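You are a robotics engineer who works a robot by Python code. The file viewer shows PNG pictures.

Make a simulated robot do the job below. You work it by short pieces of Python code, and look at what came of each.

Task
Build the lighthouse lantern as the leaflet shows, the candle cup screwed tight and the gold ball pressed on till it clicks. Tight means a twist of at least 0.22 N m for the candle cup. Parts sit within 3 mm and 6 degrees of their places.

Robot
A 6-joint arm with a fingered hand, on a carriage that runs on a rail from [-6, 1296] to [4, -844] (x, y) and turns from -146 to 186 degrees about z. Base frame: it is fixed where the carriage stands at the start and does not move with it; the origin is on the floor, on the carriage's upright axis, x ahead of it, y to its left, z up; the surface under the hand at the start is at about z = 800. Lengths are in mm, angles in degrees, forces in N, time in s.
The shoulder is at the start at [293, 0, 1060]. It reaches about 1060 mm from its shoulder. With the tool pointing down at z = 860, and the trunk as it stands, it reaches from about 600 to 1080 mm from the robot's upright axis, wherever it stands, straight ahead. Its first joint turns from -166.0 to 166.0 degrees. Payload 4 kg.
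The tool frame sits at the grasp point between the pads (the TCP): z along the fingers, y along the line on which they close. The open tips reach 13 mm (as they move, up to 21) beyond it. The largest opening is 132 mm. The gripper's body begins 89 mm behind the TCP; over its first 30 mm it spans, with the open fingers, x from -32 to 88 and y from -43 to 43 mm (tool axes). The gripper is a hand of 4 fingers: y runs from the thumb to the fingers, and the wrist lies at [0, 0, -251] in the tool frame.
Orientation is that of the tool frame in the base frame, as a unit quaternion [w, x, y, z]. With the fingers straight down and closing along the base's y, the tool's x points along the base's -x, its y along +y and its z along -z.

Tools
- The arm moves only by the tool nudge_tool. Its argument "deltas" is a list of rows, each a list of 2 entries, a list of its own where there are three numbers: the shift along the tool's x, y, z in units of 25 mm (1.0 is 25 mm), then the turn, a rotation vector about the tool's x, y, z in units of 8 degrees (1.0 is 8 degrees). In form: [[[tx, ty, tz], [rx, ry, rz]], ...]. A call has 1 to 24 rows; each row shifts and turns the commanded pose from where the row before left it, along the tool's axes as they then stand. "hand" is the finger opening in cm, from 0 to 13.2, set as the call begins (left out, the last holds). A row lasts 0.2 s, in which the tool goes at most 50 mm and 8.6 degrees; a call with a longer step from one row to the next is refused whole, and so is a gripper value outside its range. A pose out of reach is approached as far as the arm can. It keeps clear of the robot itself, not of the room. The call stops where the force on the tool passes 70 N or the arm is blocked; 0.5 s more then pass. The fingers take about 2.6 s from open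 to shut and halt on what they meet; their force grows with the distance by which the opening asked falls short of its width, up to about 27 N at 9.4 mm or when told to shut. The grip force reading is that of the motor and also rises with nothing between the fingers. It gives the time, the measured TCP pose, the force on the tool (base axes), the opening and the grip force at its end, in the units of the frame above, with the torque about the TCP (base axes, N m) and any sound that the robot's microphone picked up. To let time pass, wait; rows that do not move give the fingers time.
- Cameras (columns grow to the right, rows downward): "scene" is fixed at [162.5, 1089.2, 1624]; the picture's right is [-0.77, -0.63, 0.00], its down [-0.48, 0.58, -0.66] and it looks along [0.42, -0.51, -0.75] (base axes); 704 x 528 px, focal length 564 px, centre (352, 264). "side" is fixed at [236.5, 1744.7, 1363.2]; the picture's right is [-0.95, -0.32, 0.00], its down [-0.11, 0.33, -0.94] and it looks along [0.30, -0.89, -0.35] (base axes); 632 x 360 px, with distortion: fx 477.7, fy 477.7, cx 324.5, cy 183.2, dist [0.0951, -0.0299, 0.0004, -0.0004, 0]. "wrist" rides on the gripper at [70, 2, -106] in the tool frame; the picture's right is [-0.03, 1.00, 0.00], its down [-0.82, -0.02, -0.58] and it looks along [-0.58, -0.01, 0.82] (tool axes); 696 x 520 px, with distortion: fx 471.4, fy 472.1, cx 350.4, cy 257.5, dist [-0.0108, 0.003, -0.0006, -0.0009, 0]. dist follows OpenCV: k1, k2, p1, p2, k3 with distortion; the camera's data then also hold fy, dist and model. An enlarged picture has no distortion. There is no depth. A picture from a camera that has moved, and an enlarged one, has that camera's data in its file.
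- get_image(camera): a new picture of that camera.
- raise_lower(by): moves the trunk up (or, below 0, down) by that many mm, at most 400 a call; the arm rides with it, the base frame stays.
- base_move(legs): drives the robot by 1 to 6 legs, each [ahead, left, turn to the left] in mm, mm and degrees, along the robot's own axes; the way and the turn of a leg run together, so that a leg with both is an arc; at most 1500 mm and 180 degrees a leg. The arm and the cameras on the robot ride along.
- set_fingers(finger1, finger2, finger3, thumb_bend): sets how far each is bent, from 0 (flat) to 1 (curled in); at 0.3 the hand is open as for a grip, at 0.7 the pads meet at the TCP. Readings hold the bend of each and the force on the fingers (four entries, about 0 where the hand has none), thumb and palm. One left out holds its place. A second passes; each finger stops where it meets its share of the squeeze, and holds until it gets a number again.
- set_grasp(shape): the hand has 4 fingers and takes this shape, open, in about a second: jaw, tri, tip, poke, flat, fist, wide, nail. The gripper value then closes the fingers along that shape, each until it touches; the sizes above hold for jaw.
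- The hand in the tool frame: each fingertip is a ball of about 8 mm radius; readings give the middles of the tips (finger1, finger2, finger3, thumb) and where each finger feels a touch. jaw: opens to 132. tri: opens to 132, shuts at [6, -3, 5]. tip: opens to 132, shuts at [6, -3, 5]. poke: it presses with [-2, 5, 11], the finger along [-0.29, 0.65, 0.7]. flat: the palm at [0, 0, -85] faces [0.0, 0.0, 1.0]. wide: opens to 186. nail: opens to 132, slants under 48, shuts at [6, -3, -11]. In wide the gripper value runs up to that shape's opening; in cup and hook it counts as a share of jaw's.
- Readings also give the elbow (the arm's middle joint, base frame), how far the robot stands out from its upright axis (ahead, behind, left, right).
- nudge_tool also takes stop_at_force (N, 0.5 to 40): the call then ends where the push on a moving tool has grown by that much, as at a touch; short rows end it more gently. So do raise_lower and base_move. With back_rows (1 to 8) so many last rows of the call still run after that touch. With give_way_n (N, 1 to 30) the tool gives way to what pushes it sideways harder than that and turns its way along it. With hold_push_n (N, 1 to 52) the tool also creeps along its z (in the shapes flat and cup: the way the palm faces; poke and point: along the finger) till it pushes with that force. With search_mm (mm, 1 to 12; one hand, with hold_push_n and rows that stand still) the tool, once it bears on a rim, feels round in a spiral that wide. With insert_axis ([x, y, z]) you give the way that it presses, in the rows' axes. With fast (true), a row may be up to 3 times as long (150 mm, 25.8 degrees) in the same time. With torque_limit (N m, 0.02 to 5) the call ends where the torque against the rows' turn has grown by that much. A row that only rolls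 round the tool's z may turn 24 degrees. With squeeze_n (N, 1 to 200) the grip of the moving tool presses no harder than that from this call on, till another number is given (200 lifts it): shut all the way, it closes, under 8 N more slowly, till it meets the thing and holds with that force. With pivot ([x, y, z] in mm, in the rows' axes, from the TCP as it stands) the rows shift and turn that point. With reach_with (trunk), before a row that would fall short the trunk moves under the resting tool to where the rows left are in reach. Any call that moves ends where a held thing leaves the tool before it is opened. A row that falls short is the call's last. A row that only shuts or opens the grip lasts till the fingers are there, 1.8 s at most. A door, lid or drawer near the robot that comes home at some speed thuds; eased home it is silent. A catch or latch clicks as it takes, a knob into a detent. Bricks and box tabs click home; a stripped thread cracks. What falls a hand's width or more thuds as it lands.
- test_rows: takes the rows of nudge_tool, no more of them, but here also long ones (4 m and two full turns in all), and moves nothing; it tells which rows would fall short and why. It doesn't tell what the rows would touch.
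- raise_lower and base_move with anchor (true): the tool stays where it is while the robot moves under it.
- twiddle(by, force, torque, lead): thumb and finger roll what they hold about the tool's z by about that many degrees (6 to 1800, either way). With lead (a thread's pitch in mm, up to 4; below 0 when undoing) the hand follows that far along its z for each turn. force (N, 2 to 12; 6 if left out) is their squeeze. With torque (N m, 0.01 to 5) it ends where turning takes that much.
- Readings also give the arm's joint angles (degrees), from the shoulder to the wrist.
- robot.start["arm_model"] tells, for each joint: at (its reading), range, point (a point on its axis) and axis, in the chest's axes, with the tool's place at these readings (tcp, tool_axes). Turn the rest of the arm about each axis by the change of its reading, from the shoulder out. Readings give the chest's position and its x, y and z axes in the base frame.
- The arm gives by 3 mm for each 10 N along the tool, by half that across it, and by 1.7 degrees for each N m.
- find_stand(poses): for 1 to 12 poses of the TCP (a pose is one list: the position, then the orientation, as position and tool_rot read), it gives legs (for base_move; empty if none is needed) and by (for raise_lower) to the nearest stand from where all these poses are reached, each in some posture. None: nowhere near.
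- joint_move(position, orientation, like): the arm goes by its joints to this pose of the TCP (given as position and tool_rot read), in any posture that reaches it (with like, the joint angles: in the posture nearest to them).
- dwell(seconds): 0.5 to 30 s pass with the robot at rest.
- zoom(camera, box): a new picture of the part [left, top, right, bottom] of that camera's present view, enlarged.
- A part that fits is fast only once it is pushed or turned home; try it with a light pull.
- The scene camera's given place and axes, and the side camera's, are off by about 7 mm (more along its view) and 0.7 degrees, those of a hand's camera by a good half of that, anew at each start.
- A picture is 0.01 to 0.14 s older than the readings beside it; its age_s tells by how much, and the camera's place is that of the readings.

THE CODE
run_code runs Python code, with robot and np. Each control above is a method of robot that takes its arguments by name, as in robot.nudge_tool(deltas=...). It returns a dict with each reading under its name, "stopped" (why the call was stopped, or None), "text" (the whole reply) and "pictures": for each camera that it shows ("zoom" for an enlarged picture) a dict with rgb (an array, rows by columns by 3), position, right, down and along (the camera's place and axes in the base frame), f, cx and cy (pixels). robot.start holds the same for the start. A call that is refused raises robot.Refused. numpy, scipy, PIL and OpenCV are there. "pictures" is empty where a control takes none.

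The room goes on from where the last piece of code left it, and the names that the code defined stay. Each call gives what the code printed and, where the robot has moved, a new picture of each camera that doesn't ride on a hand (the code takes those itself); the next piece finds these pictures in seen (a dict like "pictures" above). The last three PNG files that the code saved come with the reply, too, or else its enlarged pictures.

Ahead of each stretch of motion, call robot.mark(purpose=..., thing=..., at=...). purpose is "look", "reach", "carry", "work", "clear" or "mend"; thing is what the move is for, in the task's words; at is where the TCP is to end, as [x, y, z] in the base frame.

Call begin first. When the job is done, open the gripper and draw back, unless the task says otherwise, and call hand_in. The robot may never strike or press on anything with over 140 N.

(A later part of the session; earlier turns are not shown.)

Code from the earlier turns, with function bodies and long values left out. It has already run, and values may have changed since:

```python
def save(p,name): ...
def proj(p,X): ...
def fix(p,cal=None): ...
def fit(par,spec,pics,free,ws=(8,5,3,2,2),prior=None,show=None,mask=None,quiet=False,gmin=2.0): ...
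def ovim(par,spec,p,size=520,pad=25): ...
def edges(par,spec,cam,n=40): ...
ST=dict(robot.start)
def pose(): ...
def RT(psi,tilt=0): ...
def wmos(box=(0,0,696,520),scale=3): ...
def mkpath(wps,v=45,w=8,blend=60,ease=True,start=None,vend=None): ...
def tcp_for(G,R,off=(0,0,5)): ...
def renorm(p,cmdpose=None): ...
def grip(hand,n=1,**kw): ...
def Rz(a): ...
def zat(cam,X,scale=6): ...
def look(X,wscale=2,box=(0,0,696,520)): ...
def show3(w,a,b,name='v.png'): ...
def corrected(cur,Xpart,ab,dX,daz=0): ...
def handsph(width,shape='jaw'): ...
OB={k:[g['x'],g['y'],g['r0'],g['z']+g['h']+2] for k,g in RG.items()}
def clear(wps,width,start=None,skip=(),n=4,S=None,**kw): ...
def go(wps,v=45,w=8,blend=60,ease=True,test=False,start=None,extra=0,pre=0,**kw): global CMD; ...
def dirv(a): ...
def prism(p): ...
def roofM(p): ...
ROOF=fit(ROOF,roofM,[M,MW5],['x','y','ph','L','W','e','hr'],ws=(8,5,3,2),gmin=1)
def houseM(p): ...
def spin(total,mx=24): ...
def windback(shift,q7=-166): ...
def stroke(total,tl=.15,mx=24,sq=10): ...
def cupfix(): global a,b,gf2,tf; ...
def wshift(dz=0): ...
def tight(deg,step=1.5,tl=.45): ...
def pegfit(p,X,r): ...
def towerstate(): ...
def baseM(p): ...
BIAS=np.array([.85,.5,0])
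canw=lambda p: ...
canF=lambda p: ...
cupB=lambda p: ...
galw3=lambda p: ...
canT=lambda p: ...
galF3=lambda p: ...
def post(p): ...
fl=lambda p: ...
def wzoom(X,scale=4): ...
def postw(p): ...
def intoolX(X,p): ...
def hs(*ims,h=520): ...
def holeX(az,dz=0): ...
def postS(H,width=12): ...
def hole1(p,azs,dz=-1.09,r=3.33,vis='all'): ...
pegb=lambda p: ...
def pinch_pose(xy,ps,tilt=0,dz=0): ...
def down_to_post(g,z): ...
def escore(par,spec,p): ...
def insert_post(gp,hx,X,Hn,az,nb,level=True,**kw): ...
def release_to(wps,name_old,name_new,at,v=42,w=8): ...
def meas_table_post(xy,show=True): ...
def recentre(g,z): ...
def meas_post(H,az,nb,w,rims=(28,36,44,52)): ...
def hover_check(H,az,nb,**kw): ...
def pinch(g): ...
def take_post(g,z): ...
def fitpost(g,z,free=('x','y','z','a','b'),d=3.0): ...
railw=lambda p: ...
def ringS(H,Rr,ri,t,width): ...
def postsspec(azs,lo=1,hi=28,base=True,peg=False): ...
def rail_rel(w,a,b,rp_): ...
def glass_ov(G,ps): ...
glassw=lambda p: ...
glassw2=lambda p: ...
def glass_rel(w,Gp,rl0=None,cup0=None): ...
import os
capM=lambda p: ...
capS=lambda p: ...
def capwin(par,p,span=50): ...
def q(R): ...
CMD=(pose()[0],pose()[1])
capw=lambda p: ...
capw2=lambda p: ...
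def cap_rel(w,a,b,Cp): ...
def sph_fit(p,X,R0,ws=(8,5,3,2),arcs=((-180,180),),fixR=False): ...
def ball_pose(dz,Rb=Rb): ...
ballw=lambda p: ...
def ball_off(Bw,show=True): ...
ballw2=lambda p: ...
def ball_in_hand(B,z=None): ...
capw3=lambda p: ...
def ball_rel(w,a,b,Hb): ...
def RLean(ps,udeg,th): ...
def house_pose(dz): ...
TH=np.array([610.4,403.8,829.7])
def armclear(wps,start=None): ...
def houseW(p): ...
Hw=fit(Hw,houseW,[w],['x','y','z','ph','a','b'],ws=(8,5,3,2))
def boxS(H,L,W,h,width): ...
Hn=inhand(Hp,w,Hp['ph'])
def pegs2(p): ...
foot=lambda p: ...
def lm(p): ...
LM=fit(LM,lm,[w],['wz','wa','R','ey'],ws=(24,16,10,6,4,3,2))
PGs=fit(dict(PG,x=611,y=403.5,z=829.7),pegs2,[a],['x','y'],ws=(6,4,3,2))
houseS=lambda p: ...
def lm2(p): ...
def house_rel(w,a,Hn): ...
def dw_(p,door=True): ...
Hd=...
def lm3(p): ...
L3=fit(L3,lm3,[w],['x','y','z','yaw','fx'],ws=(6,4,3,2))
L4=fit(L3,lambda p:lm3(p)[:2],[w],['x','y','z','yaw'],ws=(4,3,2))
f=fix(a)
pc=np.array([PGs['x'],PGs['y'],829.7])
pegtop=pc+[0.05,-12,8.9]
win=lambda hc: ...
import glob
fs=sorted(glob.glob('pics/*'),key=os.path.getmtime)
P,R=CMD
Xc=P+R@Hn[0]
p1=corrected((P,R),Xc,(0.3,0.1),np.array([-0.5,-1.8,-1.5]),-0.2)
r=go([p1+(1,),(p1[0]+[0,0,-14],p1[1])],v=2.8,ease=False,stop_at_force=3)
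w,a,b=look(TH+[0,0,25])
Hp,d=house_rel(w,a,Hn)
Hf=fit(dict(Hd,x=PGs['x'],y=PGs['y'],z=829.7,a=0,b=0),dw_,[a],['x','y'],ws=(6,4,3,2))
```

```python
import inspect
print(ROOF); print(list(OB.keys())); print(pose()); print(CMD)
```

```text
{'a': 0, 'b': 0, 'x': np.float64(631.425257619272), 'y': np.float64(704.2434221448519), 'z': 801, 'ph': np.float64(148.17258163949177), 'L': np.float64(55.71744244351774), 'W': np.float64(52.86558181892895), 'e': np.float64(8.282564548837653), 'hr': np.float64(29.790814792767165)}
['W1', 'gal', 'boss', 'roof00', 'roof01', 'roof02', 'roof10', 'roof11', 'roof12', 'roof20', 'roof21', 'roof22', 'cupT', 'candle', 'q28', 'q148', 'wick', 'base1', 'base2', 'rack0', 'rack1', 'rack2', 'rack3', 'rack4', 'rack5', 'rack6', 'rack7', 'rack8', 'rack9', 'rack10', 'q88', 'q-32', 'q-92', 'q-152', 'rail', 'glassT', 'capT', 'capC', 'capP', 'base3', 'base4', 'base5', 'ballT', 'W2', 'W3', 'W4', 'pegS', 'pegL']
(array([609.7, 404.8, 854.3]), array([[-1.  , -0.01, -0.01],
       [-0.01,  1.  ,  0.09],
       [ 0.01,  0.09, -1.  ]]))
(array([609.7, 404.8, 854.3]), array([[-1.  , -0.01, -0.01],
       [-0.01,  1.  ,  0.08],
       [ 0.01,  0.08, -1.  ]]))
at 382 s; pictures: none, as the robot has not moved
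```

```python
a=zat('scene',[610,405,850],5);b=zat('side',[610,405,850],5);c=zat('scene',[631,704,815],6);d=zat('side',[631,704,815],6)
w=robot.get_image(camera='wrist')['pictures']['wrist']
save(hs(a['rgb'],w['rgb'],h=520),'a.png');save(hs(c['rgb'],d['rgb'],h=520),'b.png')
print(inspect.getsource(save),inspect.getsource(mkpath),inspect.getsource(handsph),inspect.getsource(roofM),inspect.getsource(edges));print(OB)
```

```text
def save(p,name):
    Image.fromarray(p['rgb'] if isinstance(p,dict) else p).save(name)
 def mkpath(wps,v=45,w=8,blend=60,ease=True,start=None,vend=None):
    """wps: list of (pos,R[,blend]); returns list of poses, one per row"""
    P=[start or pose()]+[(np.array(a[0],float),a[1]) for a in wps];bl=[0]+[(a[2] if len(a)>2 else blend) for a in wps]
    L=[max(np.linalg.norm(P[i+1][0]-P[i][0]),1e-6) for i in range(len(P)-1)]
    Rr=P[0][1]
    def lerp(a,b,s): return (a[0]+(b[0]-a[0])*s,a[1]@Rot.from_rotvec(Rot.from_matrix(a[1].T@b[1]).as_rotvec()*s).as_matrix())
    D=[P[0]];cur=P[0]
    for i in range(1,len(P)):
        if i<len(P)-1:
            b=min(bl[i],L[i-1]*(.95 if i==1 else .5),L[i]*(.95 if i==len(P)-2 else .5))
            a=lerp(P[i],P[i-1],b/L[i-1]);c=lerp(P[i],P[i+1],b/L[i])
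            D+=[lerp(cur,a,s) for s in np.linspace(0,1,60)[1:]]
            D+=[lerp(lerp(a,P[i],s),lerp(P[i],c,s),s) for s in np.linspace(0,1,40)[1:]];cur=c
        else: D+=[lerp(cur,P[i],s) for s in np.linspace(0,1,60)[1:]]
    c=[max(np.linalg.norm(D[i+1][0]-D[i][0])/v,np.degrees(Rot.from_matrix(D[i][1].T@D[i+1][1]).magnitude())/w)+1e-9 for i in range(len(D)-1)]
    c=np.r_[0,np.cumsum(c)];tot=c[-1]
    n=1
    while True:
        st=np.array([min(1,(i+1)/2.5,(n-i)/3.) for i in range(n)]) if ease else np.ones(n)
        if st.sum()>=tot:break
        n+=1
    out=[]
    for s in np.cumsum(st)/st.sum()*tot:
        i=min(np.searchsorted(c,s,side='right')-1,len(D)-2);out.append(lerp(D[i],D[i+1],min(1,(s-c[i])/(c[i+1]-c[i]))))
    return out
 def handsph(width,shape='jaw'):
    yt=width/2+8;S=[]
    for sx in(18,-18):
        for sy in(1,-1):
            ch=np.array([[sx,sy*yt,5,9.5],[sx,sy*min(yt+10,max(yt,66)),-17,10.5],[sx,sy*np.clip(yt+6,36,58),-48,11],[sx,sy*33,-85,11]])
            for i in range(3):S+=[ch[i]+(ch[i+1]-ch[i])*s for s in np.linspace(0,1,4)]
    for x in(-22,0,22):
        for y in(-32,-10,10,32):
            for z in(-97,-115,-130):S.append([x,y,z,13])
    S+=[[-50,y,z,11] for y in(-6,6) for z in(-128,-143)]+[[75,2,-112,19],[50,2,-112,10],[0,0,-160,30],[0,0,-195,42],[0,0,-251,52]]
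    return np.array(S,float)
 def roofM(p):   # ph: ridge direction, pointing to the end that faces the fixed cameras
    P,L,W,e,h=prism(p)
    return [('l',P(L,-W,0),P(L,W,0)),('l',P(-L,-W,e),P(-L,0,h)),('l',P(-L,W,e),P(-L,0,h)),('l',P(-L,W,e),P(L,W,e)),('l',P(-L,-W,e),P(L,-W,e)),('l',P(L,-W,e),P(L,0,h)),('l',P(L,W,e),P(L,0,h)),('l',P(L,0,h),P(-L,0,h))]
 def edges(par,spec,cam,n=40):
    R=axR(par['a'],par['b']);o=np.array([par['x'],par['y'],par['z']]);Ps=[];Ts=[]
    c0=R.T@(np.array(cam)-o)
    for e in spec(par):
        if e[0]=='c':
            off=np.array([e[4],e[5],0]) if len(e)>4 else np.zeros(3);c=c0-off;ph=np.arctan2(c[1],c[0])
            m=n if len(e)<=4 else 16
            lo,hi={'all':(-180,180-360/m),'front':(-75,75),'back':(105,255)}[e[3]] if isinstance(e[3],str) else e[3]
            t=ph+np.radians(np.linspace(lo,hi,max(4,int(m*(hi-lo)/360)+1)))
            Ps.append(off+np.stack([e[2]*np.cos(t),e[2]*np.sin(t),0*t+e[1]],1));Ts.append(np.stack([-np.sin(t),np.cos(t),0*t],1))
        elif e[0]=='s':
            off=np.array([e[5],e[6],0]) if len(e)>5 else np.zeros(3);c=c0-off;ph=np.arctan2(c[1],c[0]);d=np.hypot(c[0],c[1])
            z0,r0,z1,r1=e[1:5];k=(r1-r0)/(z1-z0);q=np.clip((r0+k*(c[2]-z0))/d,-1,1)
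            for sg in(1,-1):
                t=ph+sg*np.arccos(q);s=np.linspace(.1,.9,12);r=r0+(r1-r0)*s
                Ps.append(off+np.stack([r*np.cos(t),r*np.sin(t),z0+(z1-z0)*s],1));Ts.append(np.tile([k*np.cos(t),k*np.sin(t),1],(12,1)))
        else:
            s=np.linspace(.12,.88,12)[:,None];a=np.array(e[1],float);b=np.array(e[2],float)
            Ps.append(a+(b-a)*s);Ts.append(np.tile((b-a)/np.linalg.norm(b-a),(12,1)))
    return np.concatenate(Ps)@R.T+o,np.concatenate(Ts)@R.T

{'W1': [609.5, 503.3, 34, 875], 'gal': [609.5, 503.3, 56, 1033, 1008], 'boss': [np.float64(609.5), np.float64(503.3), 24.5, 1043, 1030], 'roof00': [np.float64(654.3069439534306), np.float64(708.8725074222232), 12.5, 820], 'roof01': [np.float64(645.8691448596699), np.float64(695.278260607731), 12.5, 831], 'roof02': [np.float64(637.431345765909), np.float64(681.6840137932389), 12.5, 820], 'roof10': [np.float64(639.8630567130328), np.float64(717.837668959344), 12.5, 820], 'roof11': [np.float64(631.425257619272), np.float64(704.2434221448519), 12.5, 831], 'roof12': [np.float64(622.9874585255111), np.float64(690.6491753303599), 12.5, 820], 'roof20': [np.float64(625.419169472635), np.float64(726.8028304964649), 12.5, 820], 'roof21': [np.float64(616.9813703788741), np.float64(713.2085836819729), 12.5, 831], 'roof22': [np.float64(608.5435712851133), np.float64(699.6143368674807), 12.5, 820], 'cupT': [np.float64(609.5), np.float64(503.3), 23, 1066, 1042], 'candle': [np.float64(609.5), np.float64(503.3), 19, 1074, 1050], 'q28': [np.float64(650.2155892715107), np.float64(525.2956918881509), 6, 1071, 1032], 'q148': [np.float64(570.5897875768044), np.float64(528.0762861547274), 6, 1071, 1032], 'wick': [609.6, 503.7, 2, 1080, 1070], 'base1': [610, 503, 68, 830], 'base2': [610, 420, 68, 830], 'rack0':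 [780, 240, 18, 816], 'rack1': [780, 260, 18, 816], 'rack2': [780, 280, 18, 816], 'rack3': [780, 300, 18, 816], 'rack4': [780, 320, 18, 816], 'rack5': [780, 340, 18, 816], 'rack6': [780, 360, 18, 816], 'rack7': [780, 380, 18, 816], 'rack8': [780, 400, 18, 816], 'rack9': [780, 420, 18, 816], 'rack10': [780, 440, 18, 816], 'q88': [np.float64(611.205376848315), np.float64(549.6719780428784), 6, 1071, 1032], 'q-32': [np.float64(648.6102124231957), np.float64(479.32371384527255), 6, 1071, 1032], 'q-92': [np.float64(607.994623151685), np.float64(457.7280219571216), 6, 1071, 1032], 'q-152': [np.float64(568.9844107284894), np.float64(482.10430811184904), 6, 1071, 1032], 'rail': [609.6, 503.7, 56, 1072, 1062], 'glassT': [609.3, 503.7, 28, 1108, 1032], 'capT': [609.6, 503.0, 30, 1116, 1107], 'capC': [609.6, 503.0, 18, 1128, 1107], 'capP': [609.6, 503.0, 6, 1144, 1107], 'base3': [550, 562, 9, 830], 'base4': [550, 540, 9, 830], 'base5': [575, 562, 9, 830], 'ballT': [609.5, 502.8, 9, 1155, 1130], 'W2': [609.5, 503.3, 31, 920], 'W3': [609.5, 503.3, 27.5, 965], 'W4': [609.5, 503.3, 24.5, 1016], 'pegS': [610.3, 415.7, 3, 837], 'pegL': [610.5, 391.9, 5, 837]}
at 382 s; pictures: a.png, b.png
```

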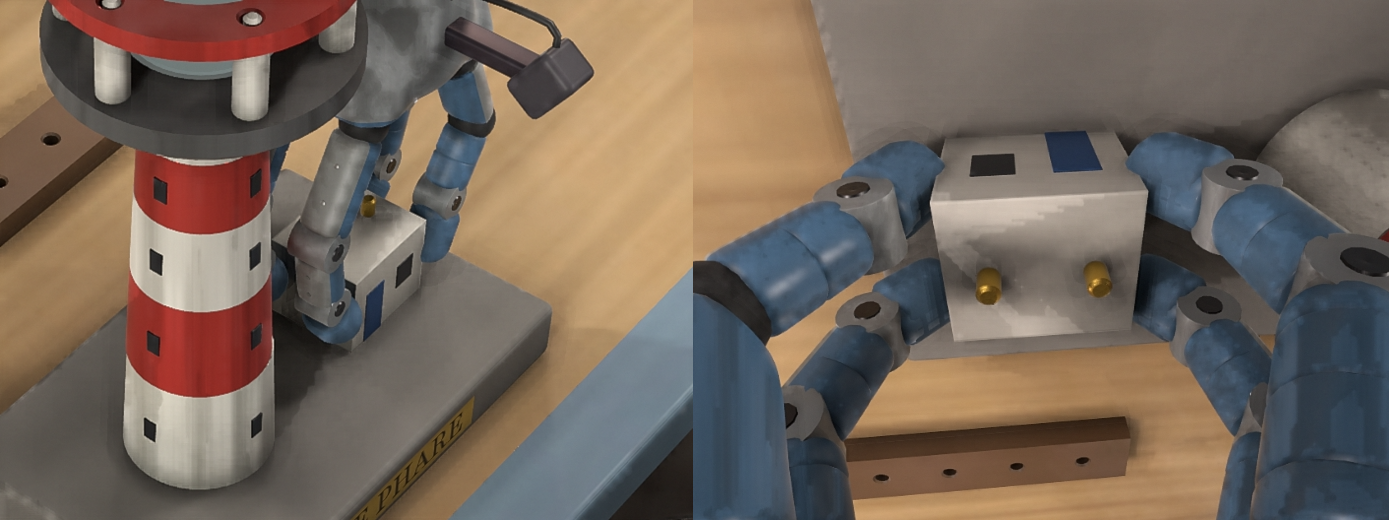

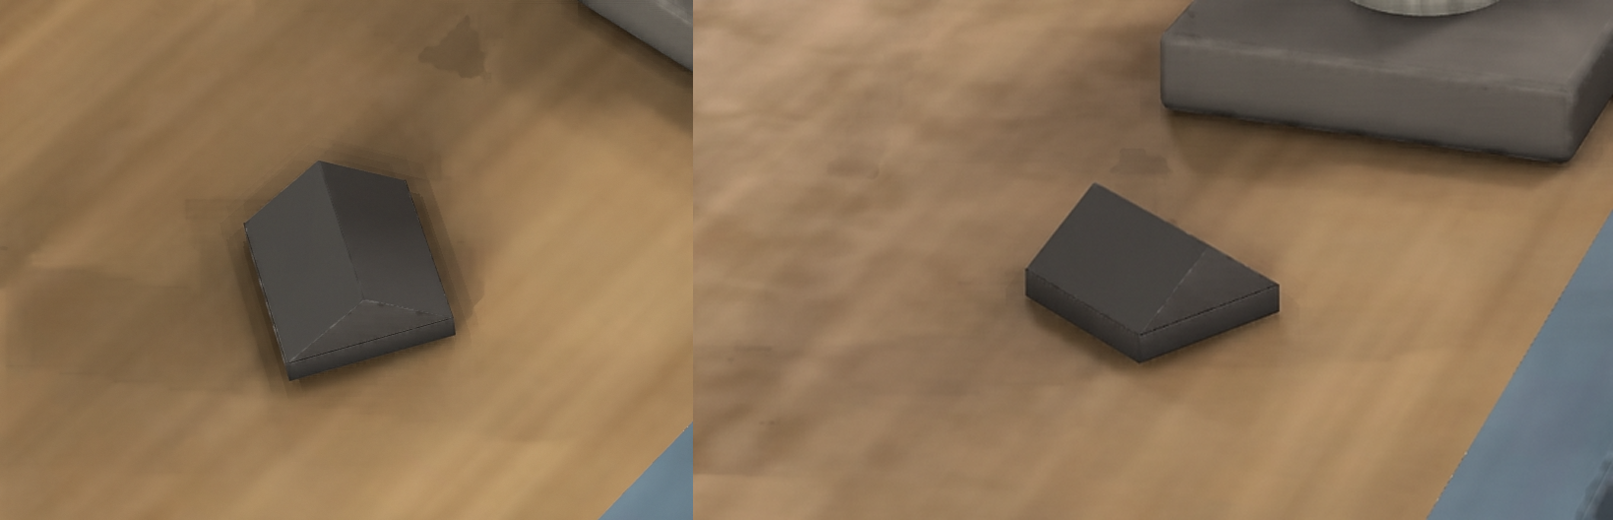

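View /workdir/runs/start0/l2.png

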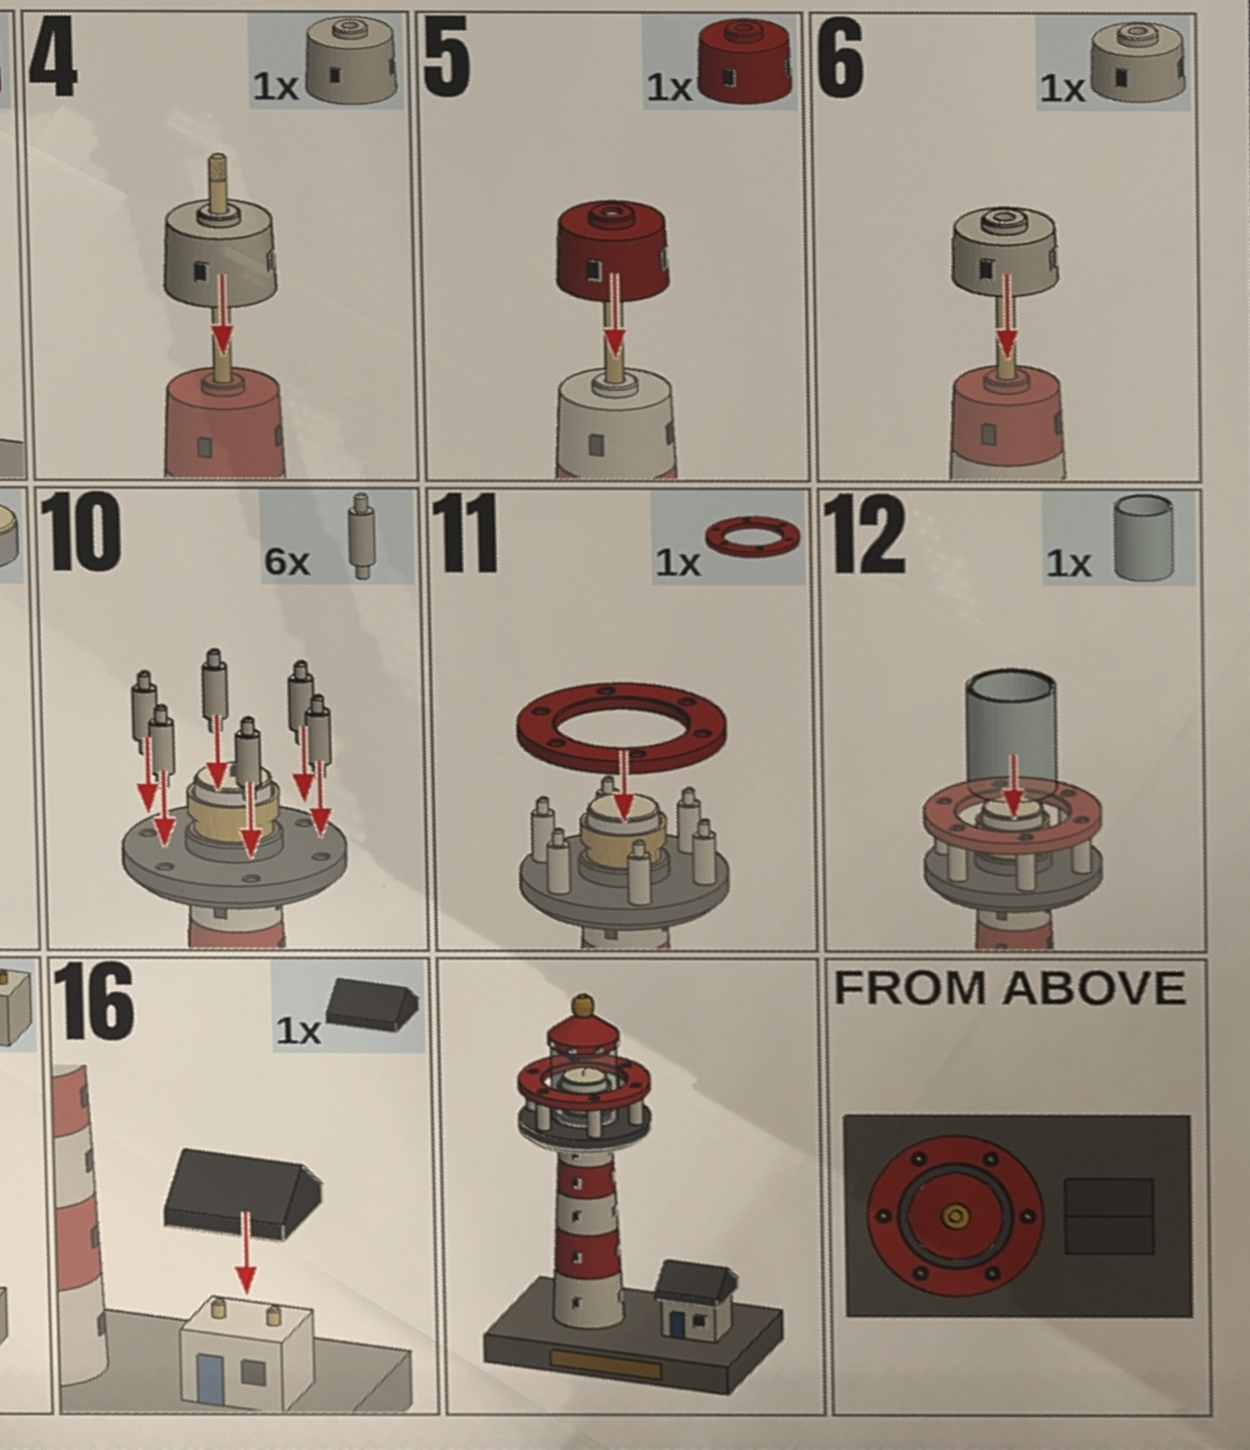

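```python
print(Hd);print(Hp);print(Hw);print(ST['fingertips'],ST['finger forces'],ST.get('joints'),ST.keys())
w=renorm(wmos((0,0,696,520),scale=2),CMD);w['wk']=1.5;WH0=w
save(w,'a.png')
```

```text
{'a': np.float64(0.442601189981587), 'b': np.float64(0.41959088250717397), 'x': np.float64(610.2537545383935), 'y': np.float64(407.1002782833943), 'z': np.float64(840.6736064879508), 'ph': np.float64(90.56803004598292), 'L': np.float64(48.242735196692756), 'W': np.float64(42.14199003282654), 'h': np.float64(37.441223450996596), 'd0': np.float64(3.9514754097881837), 'd1': np.float64(15.964606405661165), 'dh': np.float64(26.077044552205255), 'w0': np.float64(-16.024259866374884), 'w1': np.float64(-5.079358566095595), 'z0': np.float64(13.312051764383398), 'z1': np.float64(26.147287334263577)}
{'a': np.float64(0.054637421985624095), 'b': np.float64(-0.09378398218005249), 'x': np.float64(610.736316866883), 'y': np.float64(405.24288295113377), 'z': np.float64(828.7244686653528), 'ph': np.float64(90.14764464232766), 'L': np.float64(48.242735196692756), 'W': np.float64(42.14199003282654), 'h': np.float64(37.441223450996596)}
{'a': np.float64(0.8582648565680808), 'b': np.float64(-0.7125629772417076), 'x': np.float64(752.8563425312655), 'y': np.float64(746.3164000259014), 'z': np.float64(801.5044677067627), 'ph': np.float64(80.4951059331802), 'L': np.float64(48.242735196692756), 'W': np.float64(42.14199003282654), 'h': np.float64(37.441223450996596)}
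[[18.1, 30.1, 5.8], [-18.3, 30.5, 5.1], [-18.1, -29.1, 4.9], [17.4, -28.9, 4.6]] [9.0, 9.4, 9.0, 0.0, 9.4, 0.1] None dict_keys(['stopped', 'text', 't', 'position', 'tool_rot', 'contact_force', 'wrist_torque', 'width', 'gripper_force', 'shape', 'bend', 'finger forces', 'fingertips', 'joint angles', 'elbow', 'trunk travel left (down, up)', 'robot x, y, heading', 'stands out', 'chest position', 'chest axes', 'pictures', 'arm_model', "joints allow a turn about the tool's z of", 'mean force', 'touch', 'stopped in row 6', 'stopped in row 10', 'stopped in row 5', 'stopped in row 17', 'stopped in row 8', 'stopped in row 7', 'heard', 'stopped in row 3'])
at 382 s; pictures: a.png
```

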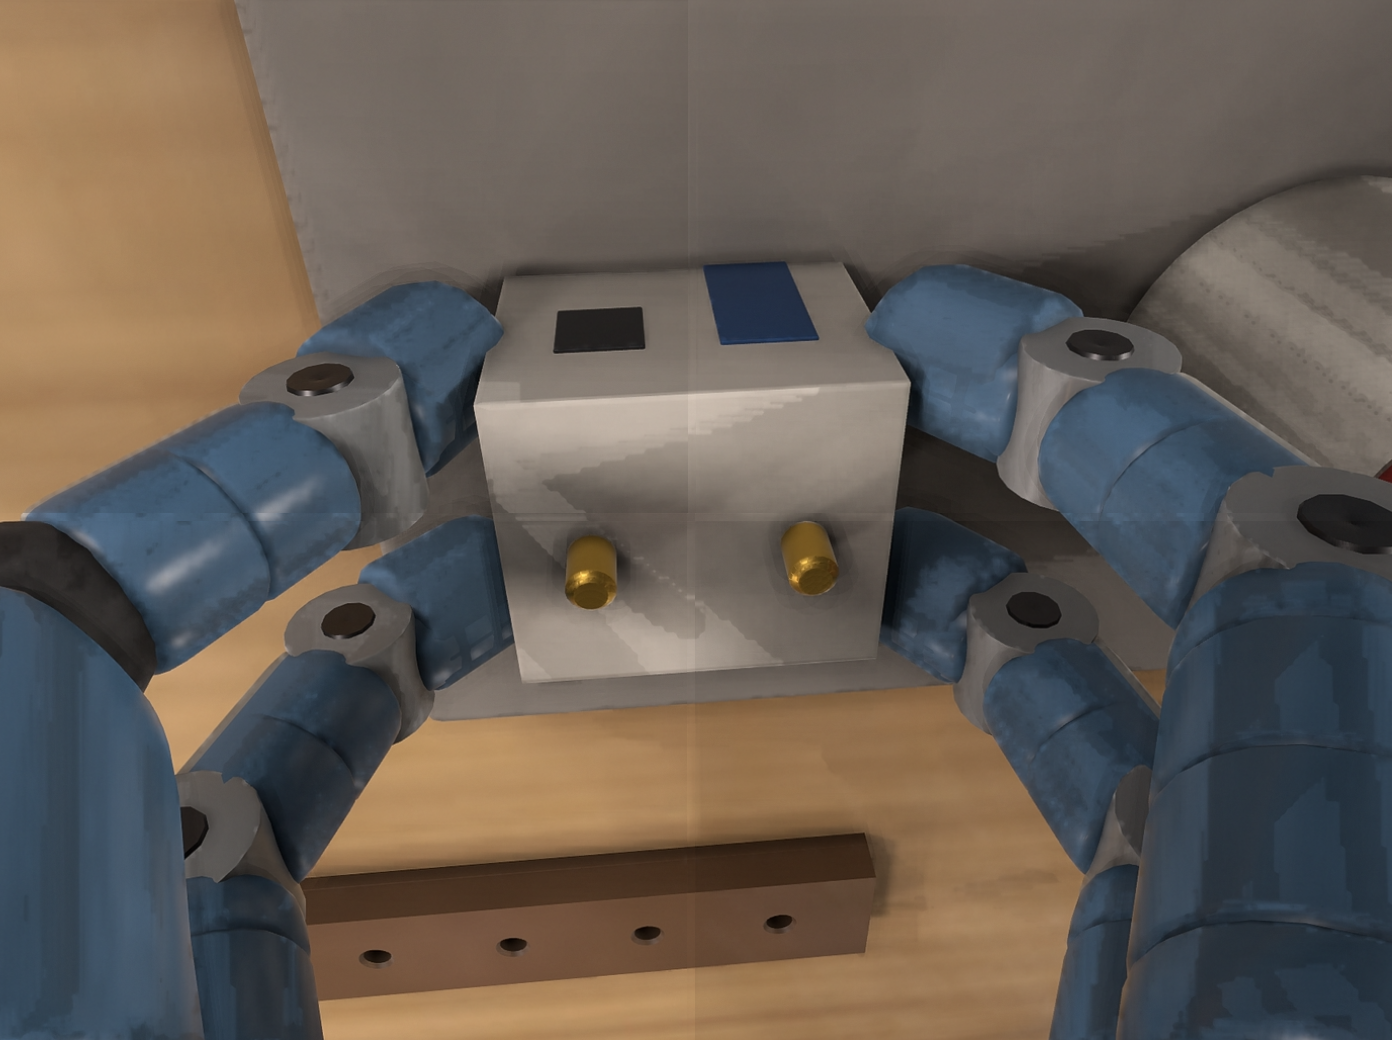

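```python
hp=fit(dict(Hd,**{k:Hp[k] for k in('x','y','z','ph','a','b')}),lambda p:houseW(p)+dw_(p),[w],['x','y','z','ph','a','b'],ws=(4,3,2,2))
def tpegs(p):
    o=[]
    for s in(1,-1):
        x,y=(p['o']+s*p['d']/2)*dirv(p['ph'])[:2]+p['q']*dirv(p['ph']+90)[:2]
        o+=[('c',p['h'],p['r'],(-70,70),x,y),('c',p['h']+p['ph_']-1,p['r'],(95,265),x,y),('s',p['h'],p['r'],p['h']+p['ph_']-1,p['r'],x,y)]
    return o
hp2=fit(dict(hp,o=0,q=0,d=26,r=2.8,ph_=8),tpegs,[w],['o','q','d','r','ph_'],ws=(4,3,2,2))
save(hs(ovim(hp2,lambda p:houseW(p)+dw_(p),w,700),ovim(hp2,tpegs,w,700),h=700),'a.png')
OB['house0']=[610.4,393,27,868];OB['house1']=[610.4,417,27,868]
OB.pop('pegS',None);OB.pop('pegL',None)
OB['tp0']=[610.4,392,4,876];OB['tp1']=[610.4,418,4,876]
TH_R=3.6
RG=RLean(58.2,148.2,TH_R);print(RG.round(3))
Gr=np.array([631.4,704.2,801+11.]);PG=tcp_for(Gr,RG);print(PG)
for s in(1,-1):print((PG+RG@[18,s*45,5]).round(1),(PG+RG@[-18,s*45,5]).round(1))
c=CMD
wps=[(c[0]+[0,-3,42],c[1],18),((700,392,925),RLean(5,-90,4),40),((800,420,945),RT(20),80),((800,600,930),RT(40),90),(PG+[25,-6,75],RG,40),(PG+[0,0,42],RG)]
clear(wps,60,skip=('house0','house1'),n=6);armclear(wps);print(go(wps,test=True))
```

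```text
{'x': 610.71, 'y': 405.25, 'z': 828.75, 'ph': 90.11, 'a': 0.06, 'b': -0.09} med 0.14 n [160]
{'o': 0.02, 'q': -0.3, 'd': 26.19, 'r': 3.0, 'ph_': 7.41} med 0.18 n [77]
[[-0.53 -0.85 -0.05]
 [-0.85  0.53  0.03]
 [-0.    0.06 -1.  ]]
[631.67 704.03 816.99]
[583.7 712.6 814.8] [602.7 743.2 814.8]
[660.1 665.2 809.2] [679.1 695.8 809.2]
  clear gal (8.4, [642.0, 398.0, 906.0], [22.0, 32.0, -97.0])
  clear W1 (11.6, [610.0, 404.0, 860.0], [-18.0, 48.0, -17.0])
  clear base2 (12.5, [610.0, 404.0, 860.0], [-18.0, -38.0, 5.0])
  clear W2 (13.8, [610.0, 404.0, 860.0], [-18.0, 48.0, -17.0])
  clear q-92 (13.9, [630.0, 400.0, 903.0], [22.0, 32.0, -130.0])
  clear tp1 (15.5, [610.0, 403.0, 878.0], [-18.0, 38.0, 5.0])
  forearm (np.float64(47.7), [610.0, 404.0, 864.0])
16 rows: every row is in reach
at 382 s; pictures: scene, side, a.png
```

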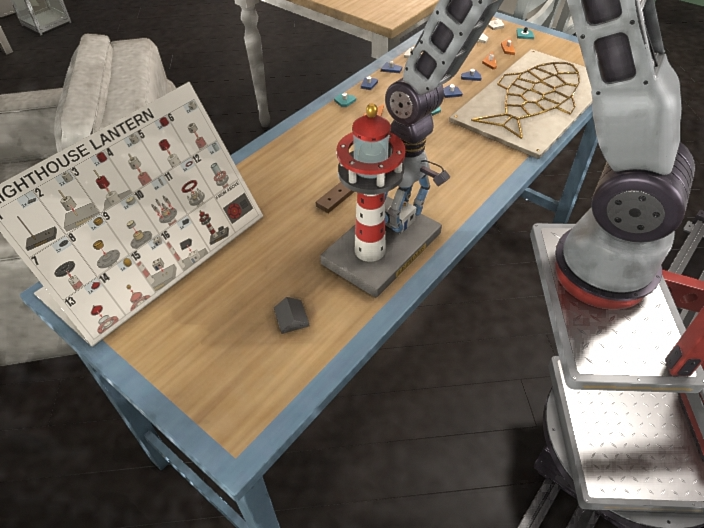

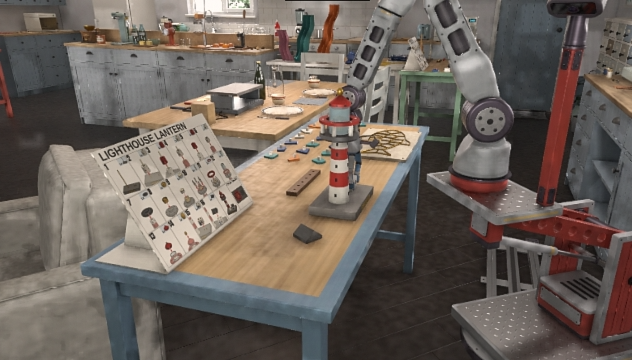

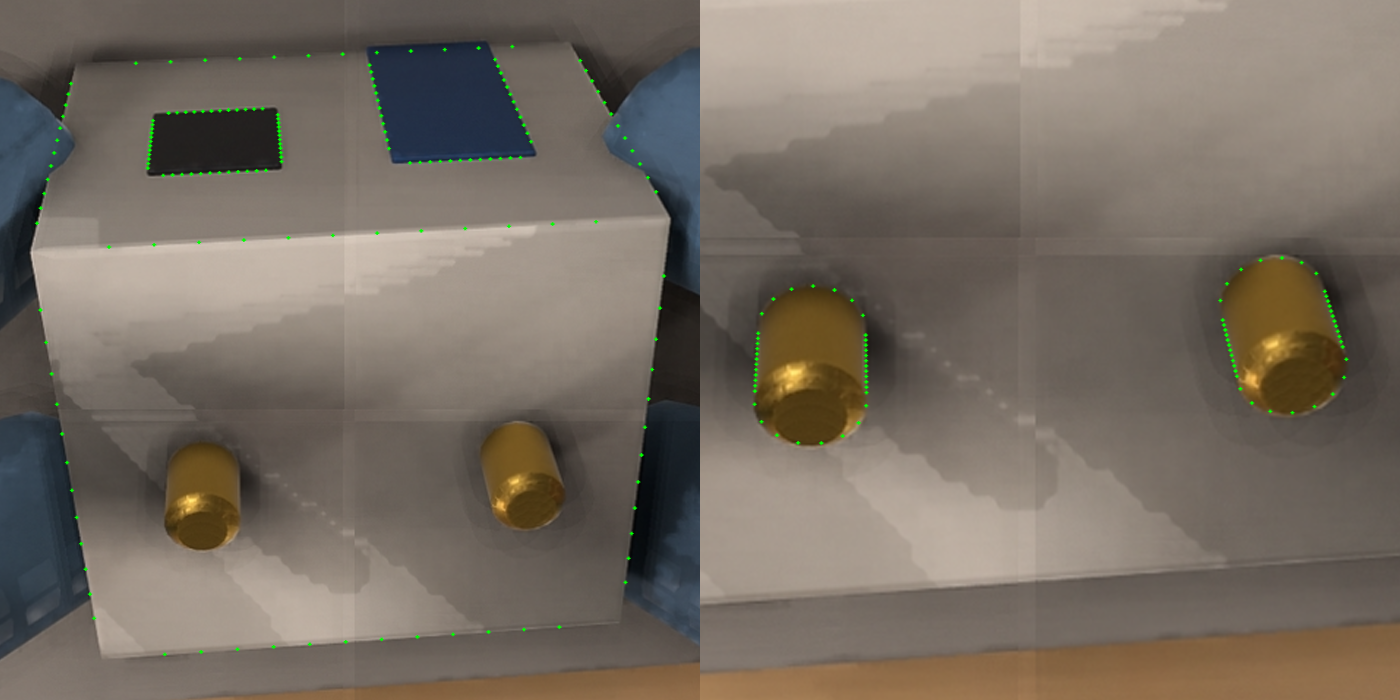

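```python
HP2=hp2
wps=[(c[0]+[0,-3,42],c[1],18),((700,392,925),RLean(5,90,4),40),((790,420,940),RT(20),80),((790,600,925),RT(40),90),(PG+[25,-6,72],RG,40),(PG+[0,0,40],RG)]
clear(wps,66,skip=('house0','house1'),n=5);armclear(wps);print(go(wps,test=True,v=42))
```

```text
clear W1 (9.0, [610.0, 404.0, 860.0], [-18.0, 51.0, -17.0])
  clear gal (9.8, [612.0, 402.0, 890.0], [0.0, 32.0, -115.0])
  clear W2 (11.0, [610.0, 404.0, 860.0], [-18.0, 51.0, -17.0])
  clear base2 (12.3, [610.0, 404.0, 860.0], [-18.0, -41.0, 5.0])
  clear W3 (14.5, [610.0, 404.0, 860.0], [-18.0, 51.0, -17.0])
  forearm (np.float64(47.5), [755.0, 619.0, 916.0])
16 rows: every row is in reach
at 382 s; pictures: scene, side
```

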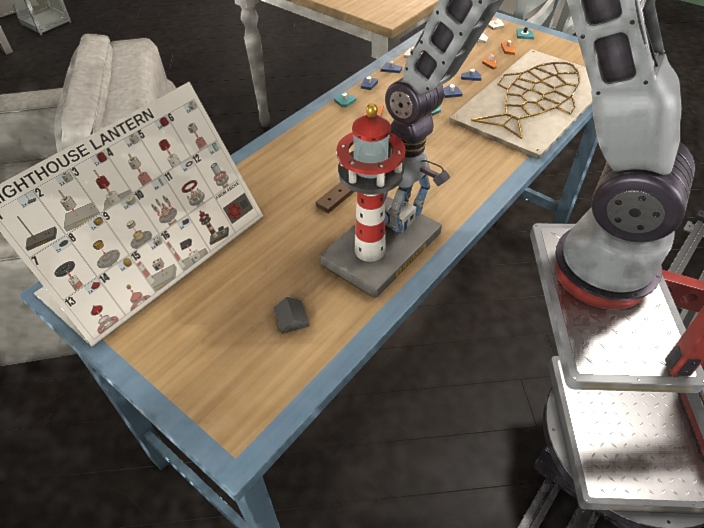

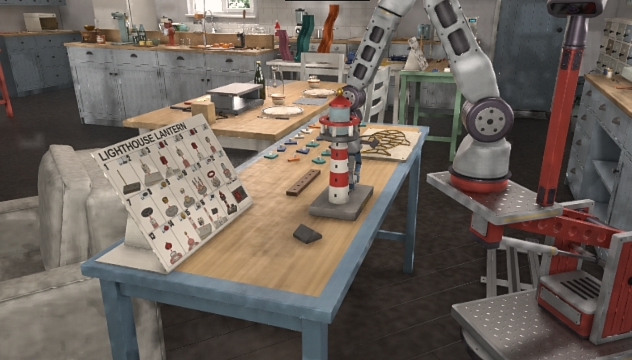

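```python
robot.mark(purpose='clear',thing='house',at=[610,402,896]);grip(6.6)
robot.mark(purpose='reach',thing='roof',at=PG.round().tolist())
r=go(wps,v=40)
print(r['stopped'],r['width'],r['contact_force'],r['fingertips'],r.get('heard'))
w,a,b=look([631,704,815]);save(w,'a.png');save(hs(a['rgb'],zat('scene',[610,405,850],6)['rgb'],h=520),'b.png')
```

```text
t 383.2 pos [609.7, 404.8, 854.0] tilt 4.9 psi 0.6 F [0.2, 0.4, -0.6] T [-0.01, 0.0, -0.02] w 65.6 gf 0.0
    ['mean force: [-0.13, -0.23, 0.49]']
    [0.0, 0.1, 0.1, 0.0, 0.0, 0.0] [[18.7, 41.1, 5.1], [-18.1, 41.2, 4.4], [-18.2, -39.5, 4.4], [17.8, -40.8, 4.9]]
t 387.1 pos [630.3, 705.8, 857.4] tilt 3.3 psi 58.3 F [0.8, 0.4, 0.3] T [0.02, 0.0, -0.01] w 65.6 gf 0.0
   err [-1.37  1.77  0.41] [ 0.04 -0.41  0.1 ] 17 rows
None 65.6 [0.8, 0.4, 0.3] [[18.7, 41.1, 5.1], [-18.1, 41.2, 4.4], [-18.2, -39.5, 4.4], [17.8, -40.8, 4.9]] None
at 387 s; pictures: scene, side, a.png, b.png
```

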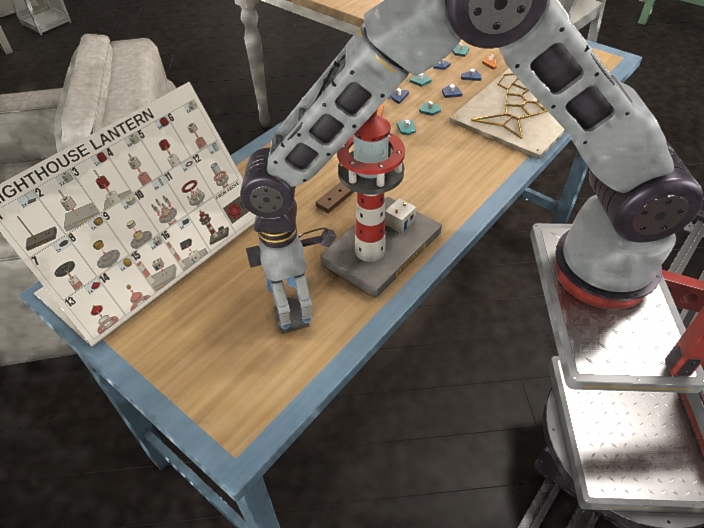

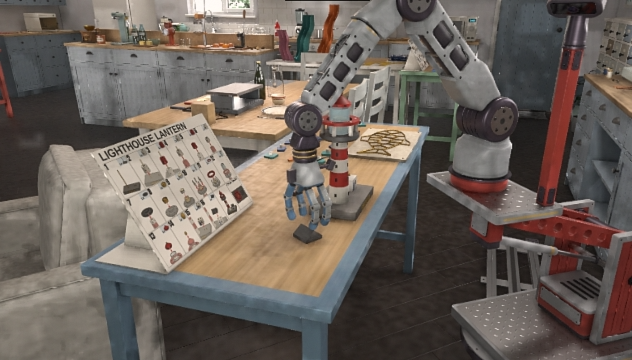

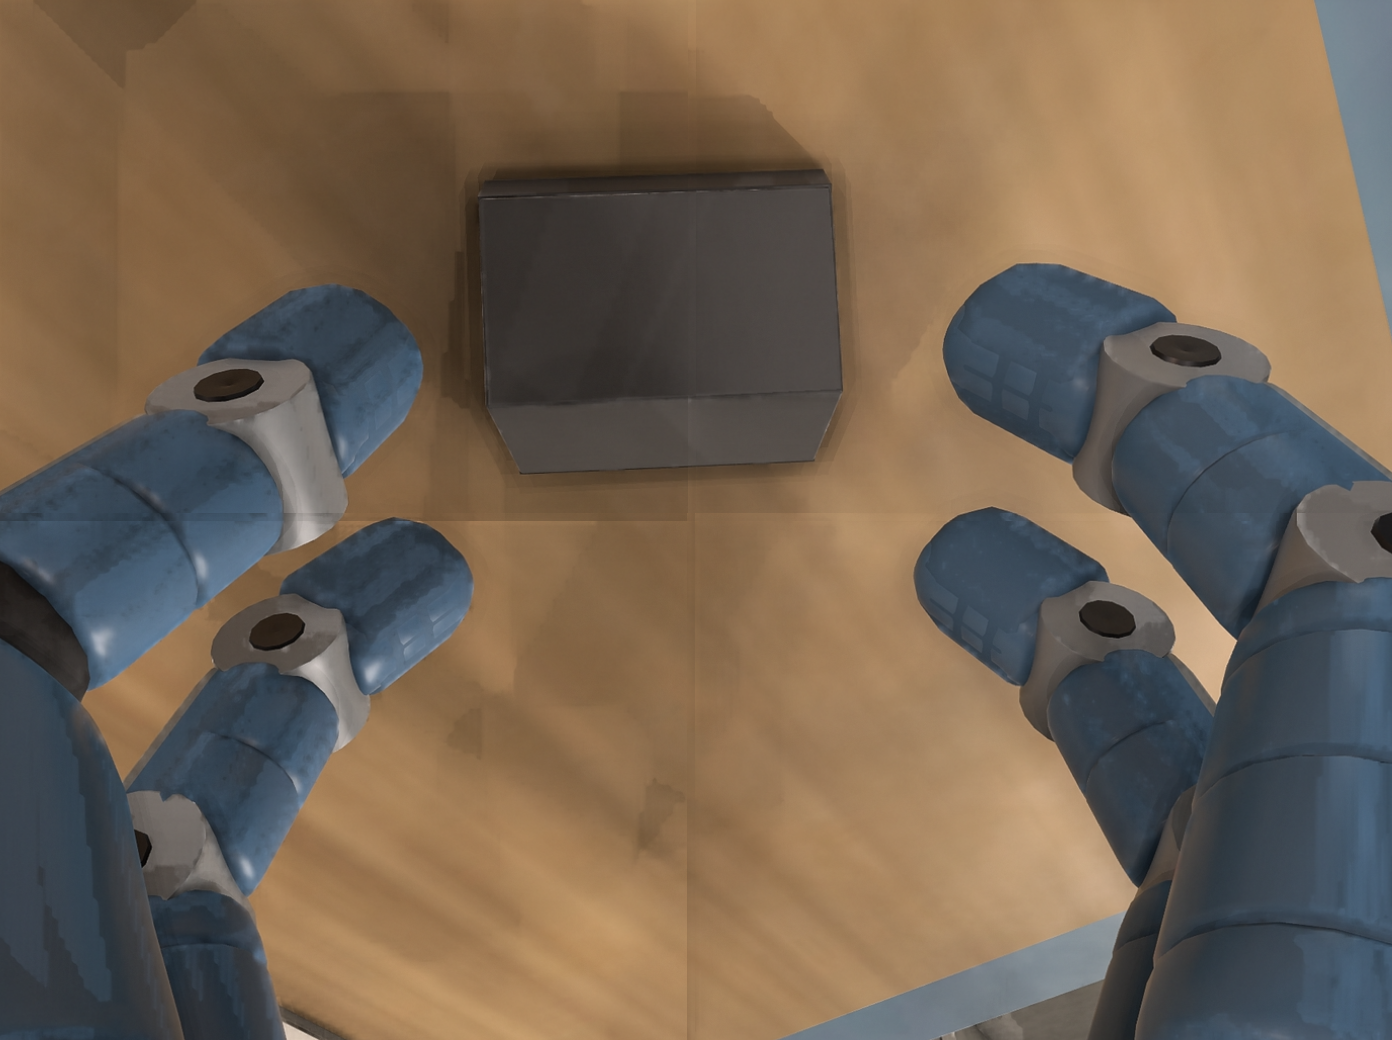

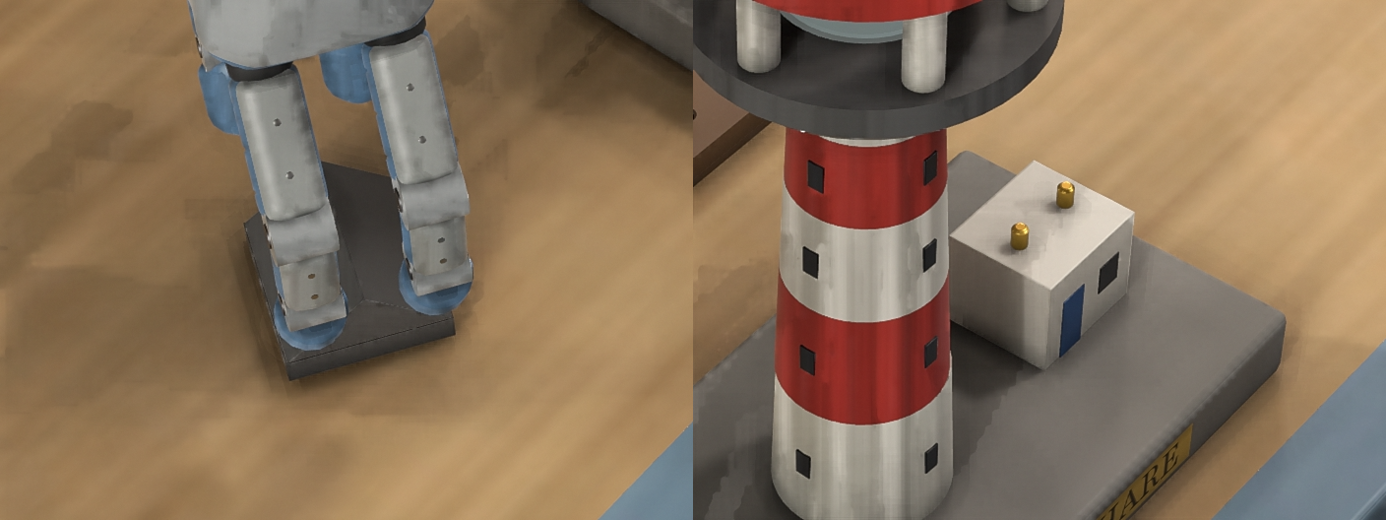

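```python
def roofW(p):  # as the wrist camera sees it: front is the +y side (ph+90)
    P,L,W,e,h=prism(p)
    return [('l',P(-L,W,0),P(L,W,0)),('l',P(-L,W,e),P(L,W,e)),('l',P(-L,0,h),P(L,0,h)),('l',P(-L,-W,e),P(L,-W,e)),
      ('l',P(-L,W,e),P(-L,0,h)),('l',P(L,W,e),P(L,0,h)),('l',P(-L,-W,e),P(-L,0,h)),('l',P(L,-W,e),P(L,0,h))]
rw=fit(ROOF,roofW,[w],['x','y','ph'],ws=(10,6,4,3,2,2))
rw2=fit(rw,roofW,[w],['x','y','ph','L','W','e','hr'],ws=(3,2,2))
hs_=zat('scene',[610,405,850],6);hd_=zat('side',[610,405,850],6)
def houseSc(p):
    m=houseM(p);return m
hsc=fit(dict(HP2,a=0,b=0,z=829.7),lambda p:houseSc(p)+dw_(p)+tpegs(p),[hs_],['x','y','ph'],ws=(8,5,3,2,2))
save(hs(ovim(rw2,roofW,w,700),ovim(hsc,lambda p:houseSc(p)+dw_(p)+tpegs(p),hs_,700),h=700),'a.png');print(w['est'],BIAS)
```

```text
{'x': 633.44, 'y': 705.24, 'ph': 147.83} med 0.45 n [83]
{'x': 633.1, 'y': 704.62, 'ph': 147.96, 'L': 55.56, 'W': 51.12, 'e': 9.8, 'hr': 30.68} med 0.17 n [95]
{'x': 609.93, 'y': 405.16, 'ph': 90.01} med 0.5 n [253]
(array([630.8 , 705.44, 857.7 ]), array([[-0.53, -0.85, -0.05],
       [-0.85,  0.52,  0.03],
       [-0.  ,  0.06, -1.  ]])) [0.85 0.5  0.  ]
at 387 s; pictures: a.png
```

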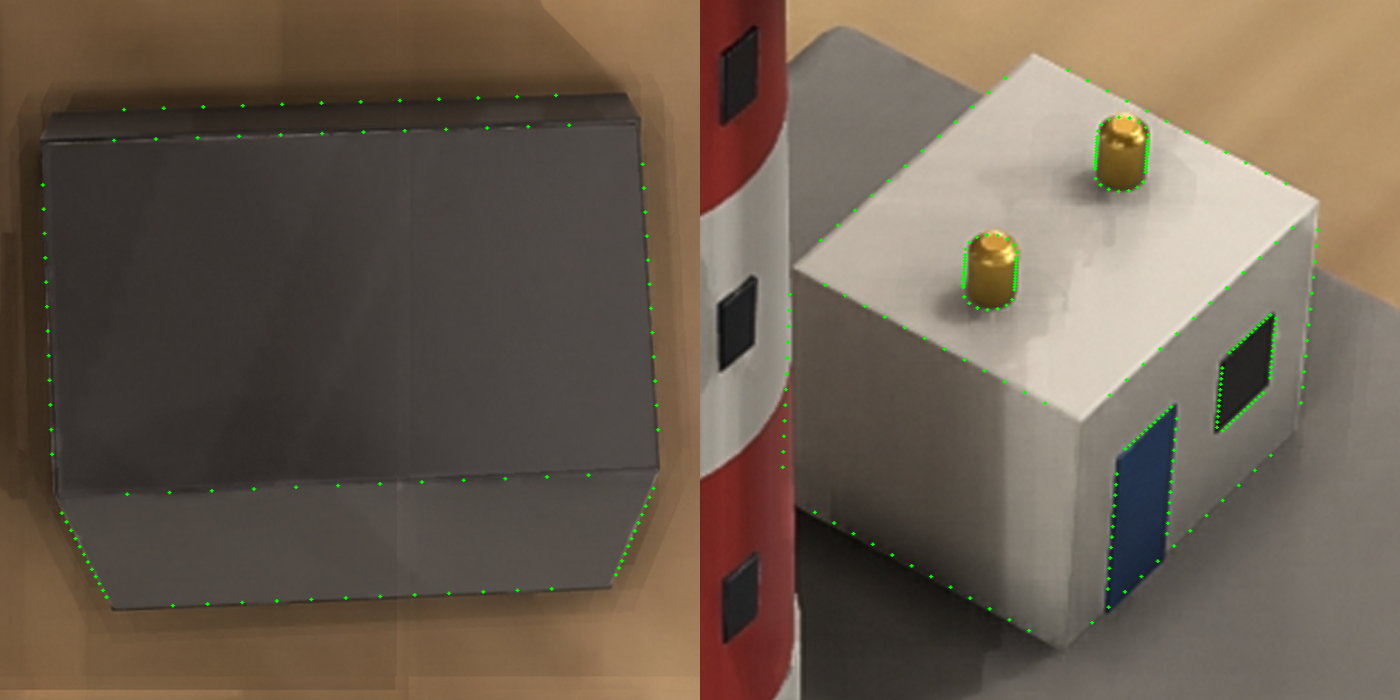

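```python
RG=RLean(58.0,148.0,TH_R);PG=tcp_for([632.0,704.2,812.0],RG)
robot.mark(purpose='reach',thing='roof',at=PG.round().tolist())
r=go([(PG+[0,0,24],RG,12),(PG,RG)],v=9,stop_at_force=2.5)
print(r['stopped'],r['contact_force'],r.get('touch'))
w=renorm(wmos((0,0,696,520),scale=2),CMD);w['wk']=1.5;b=zat('side',[631,704,815])
rw3=fit(rw2,roofW,[w],['x','y','ph','z'],ws=(8,5,3,2,2))
print(intoolX([rw3['x'],rw3['y'],rw3['z']+11],w)+BIAS, w['est'][0])
save(w,'a.png');save(b,'b.png')
```

```text
t 389.2 pos [630.4, 704.2, 817.7] tilt 3.4 psi 58.3 F [-0.4, 0.3, 0.1] T [-0.02, -0.02, 0.0] w 65.6 gf 0.0
   err [-1.87  0.17  0.71] [-0.07 -0.21  0.31] 7 rows
None [-0.4, 0.3, 0.1] None
{'x': 632.19, 'y': 705.54, 'ph': 148.13, 'z': 800.05} med 0.34 n [93]
[-0.29  0.3   6.47] [631.74 704.46 817.52]
at 389 s; pictures: scene, side, a.png, b.png
```

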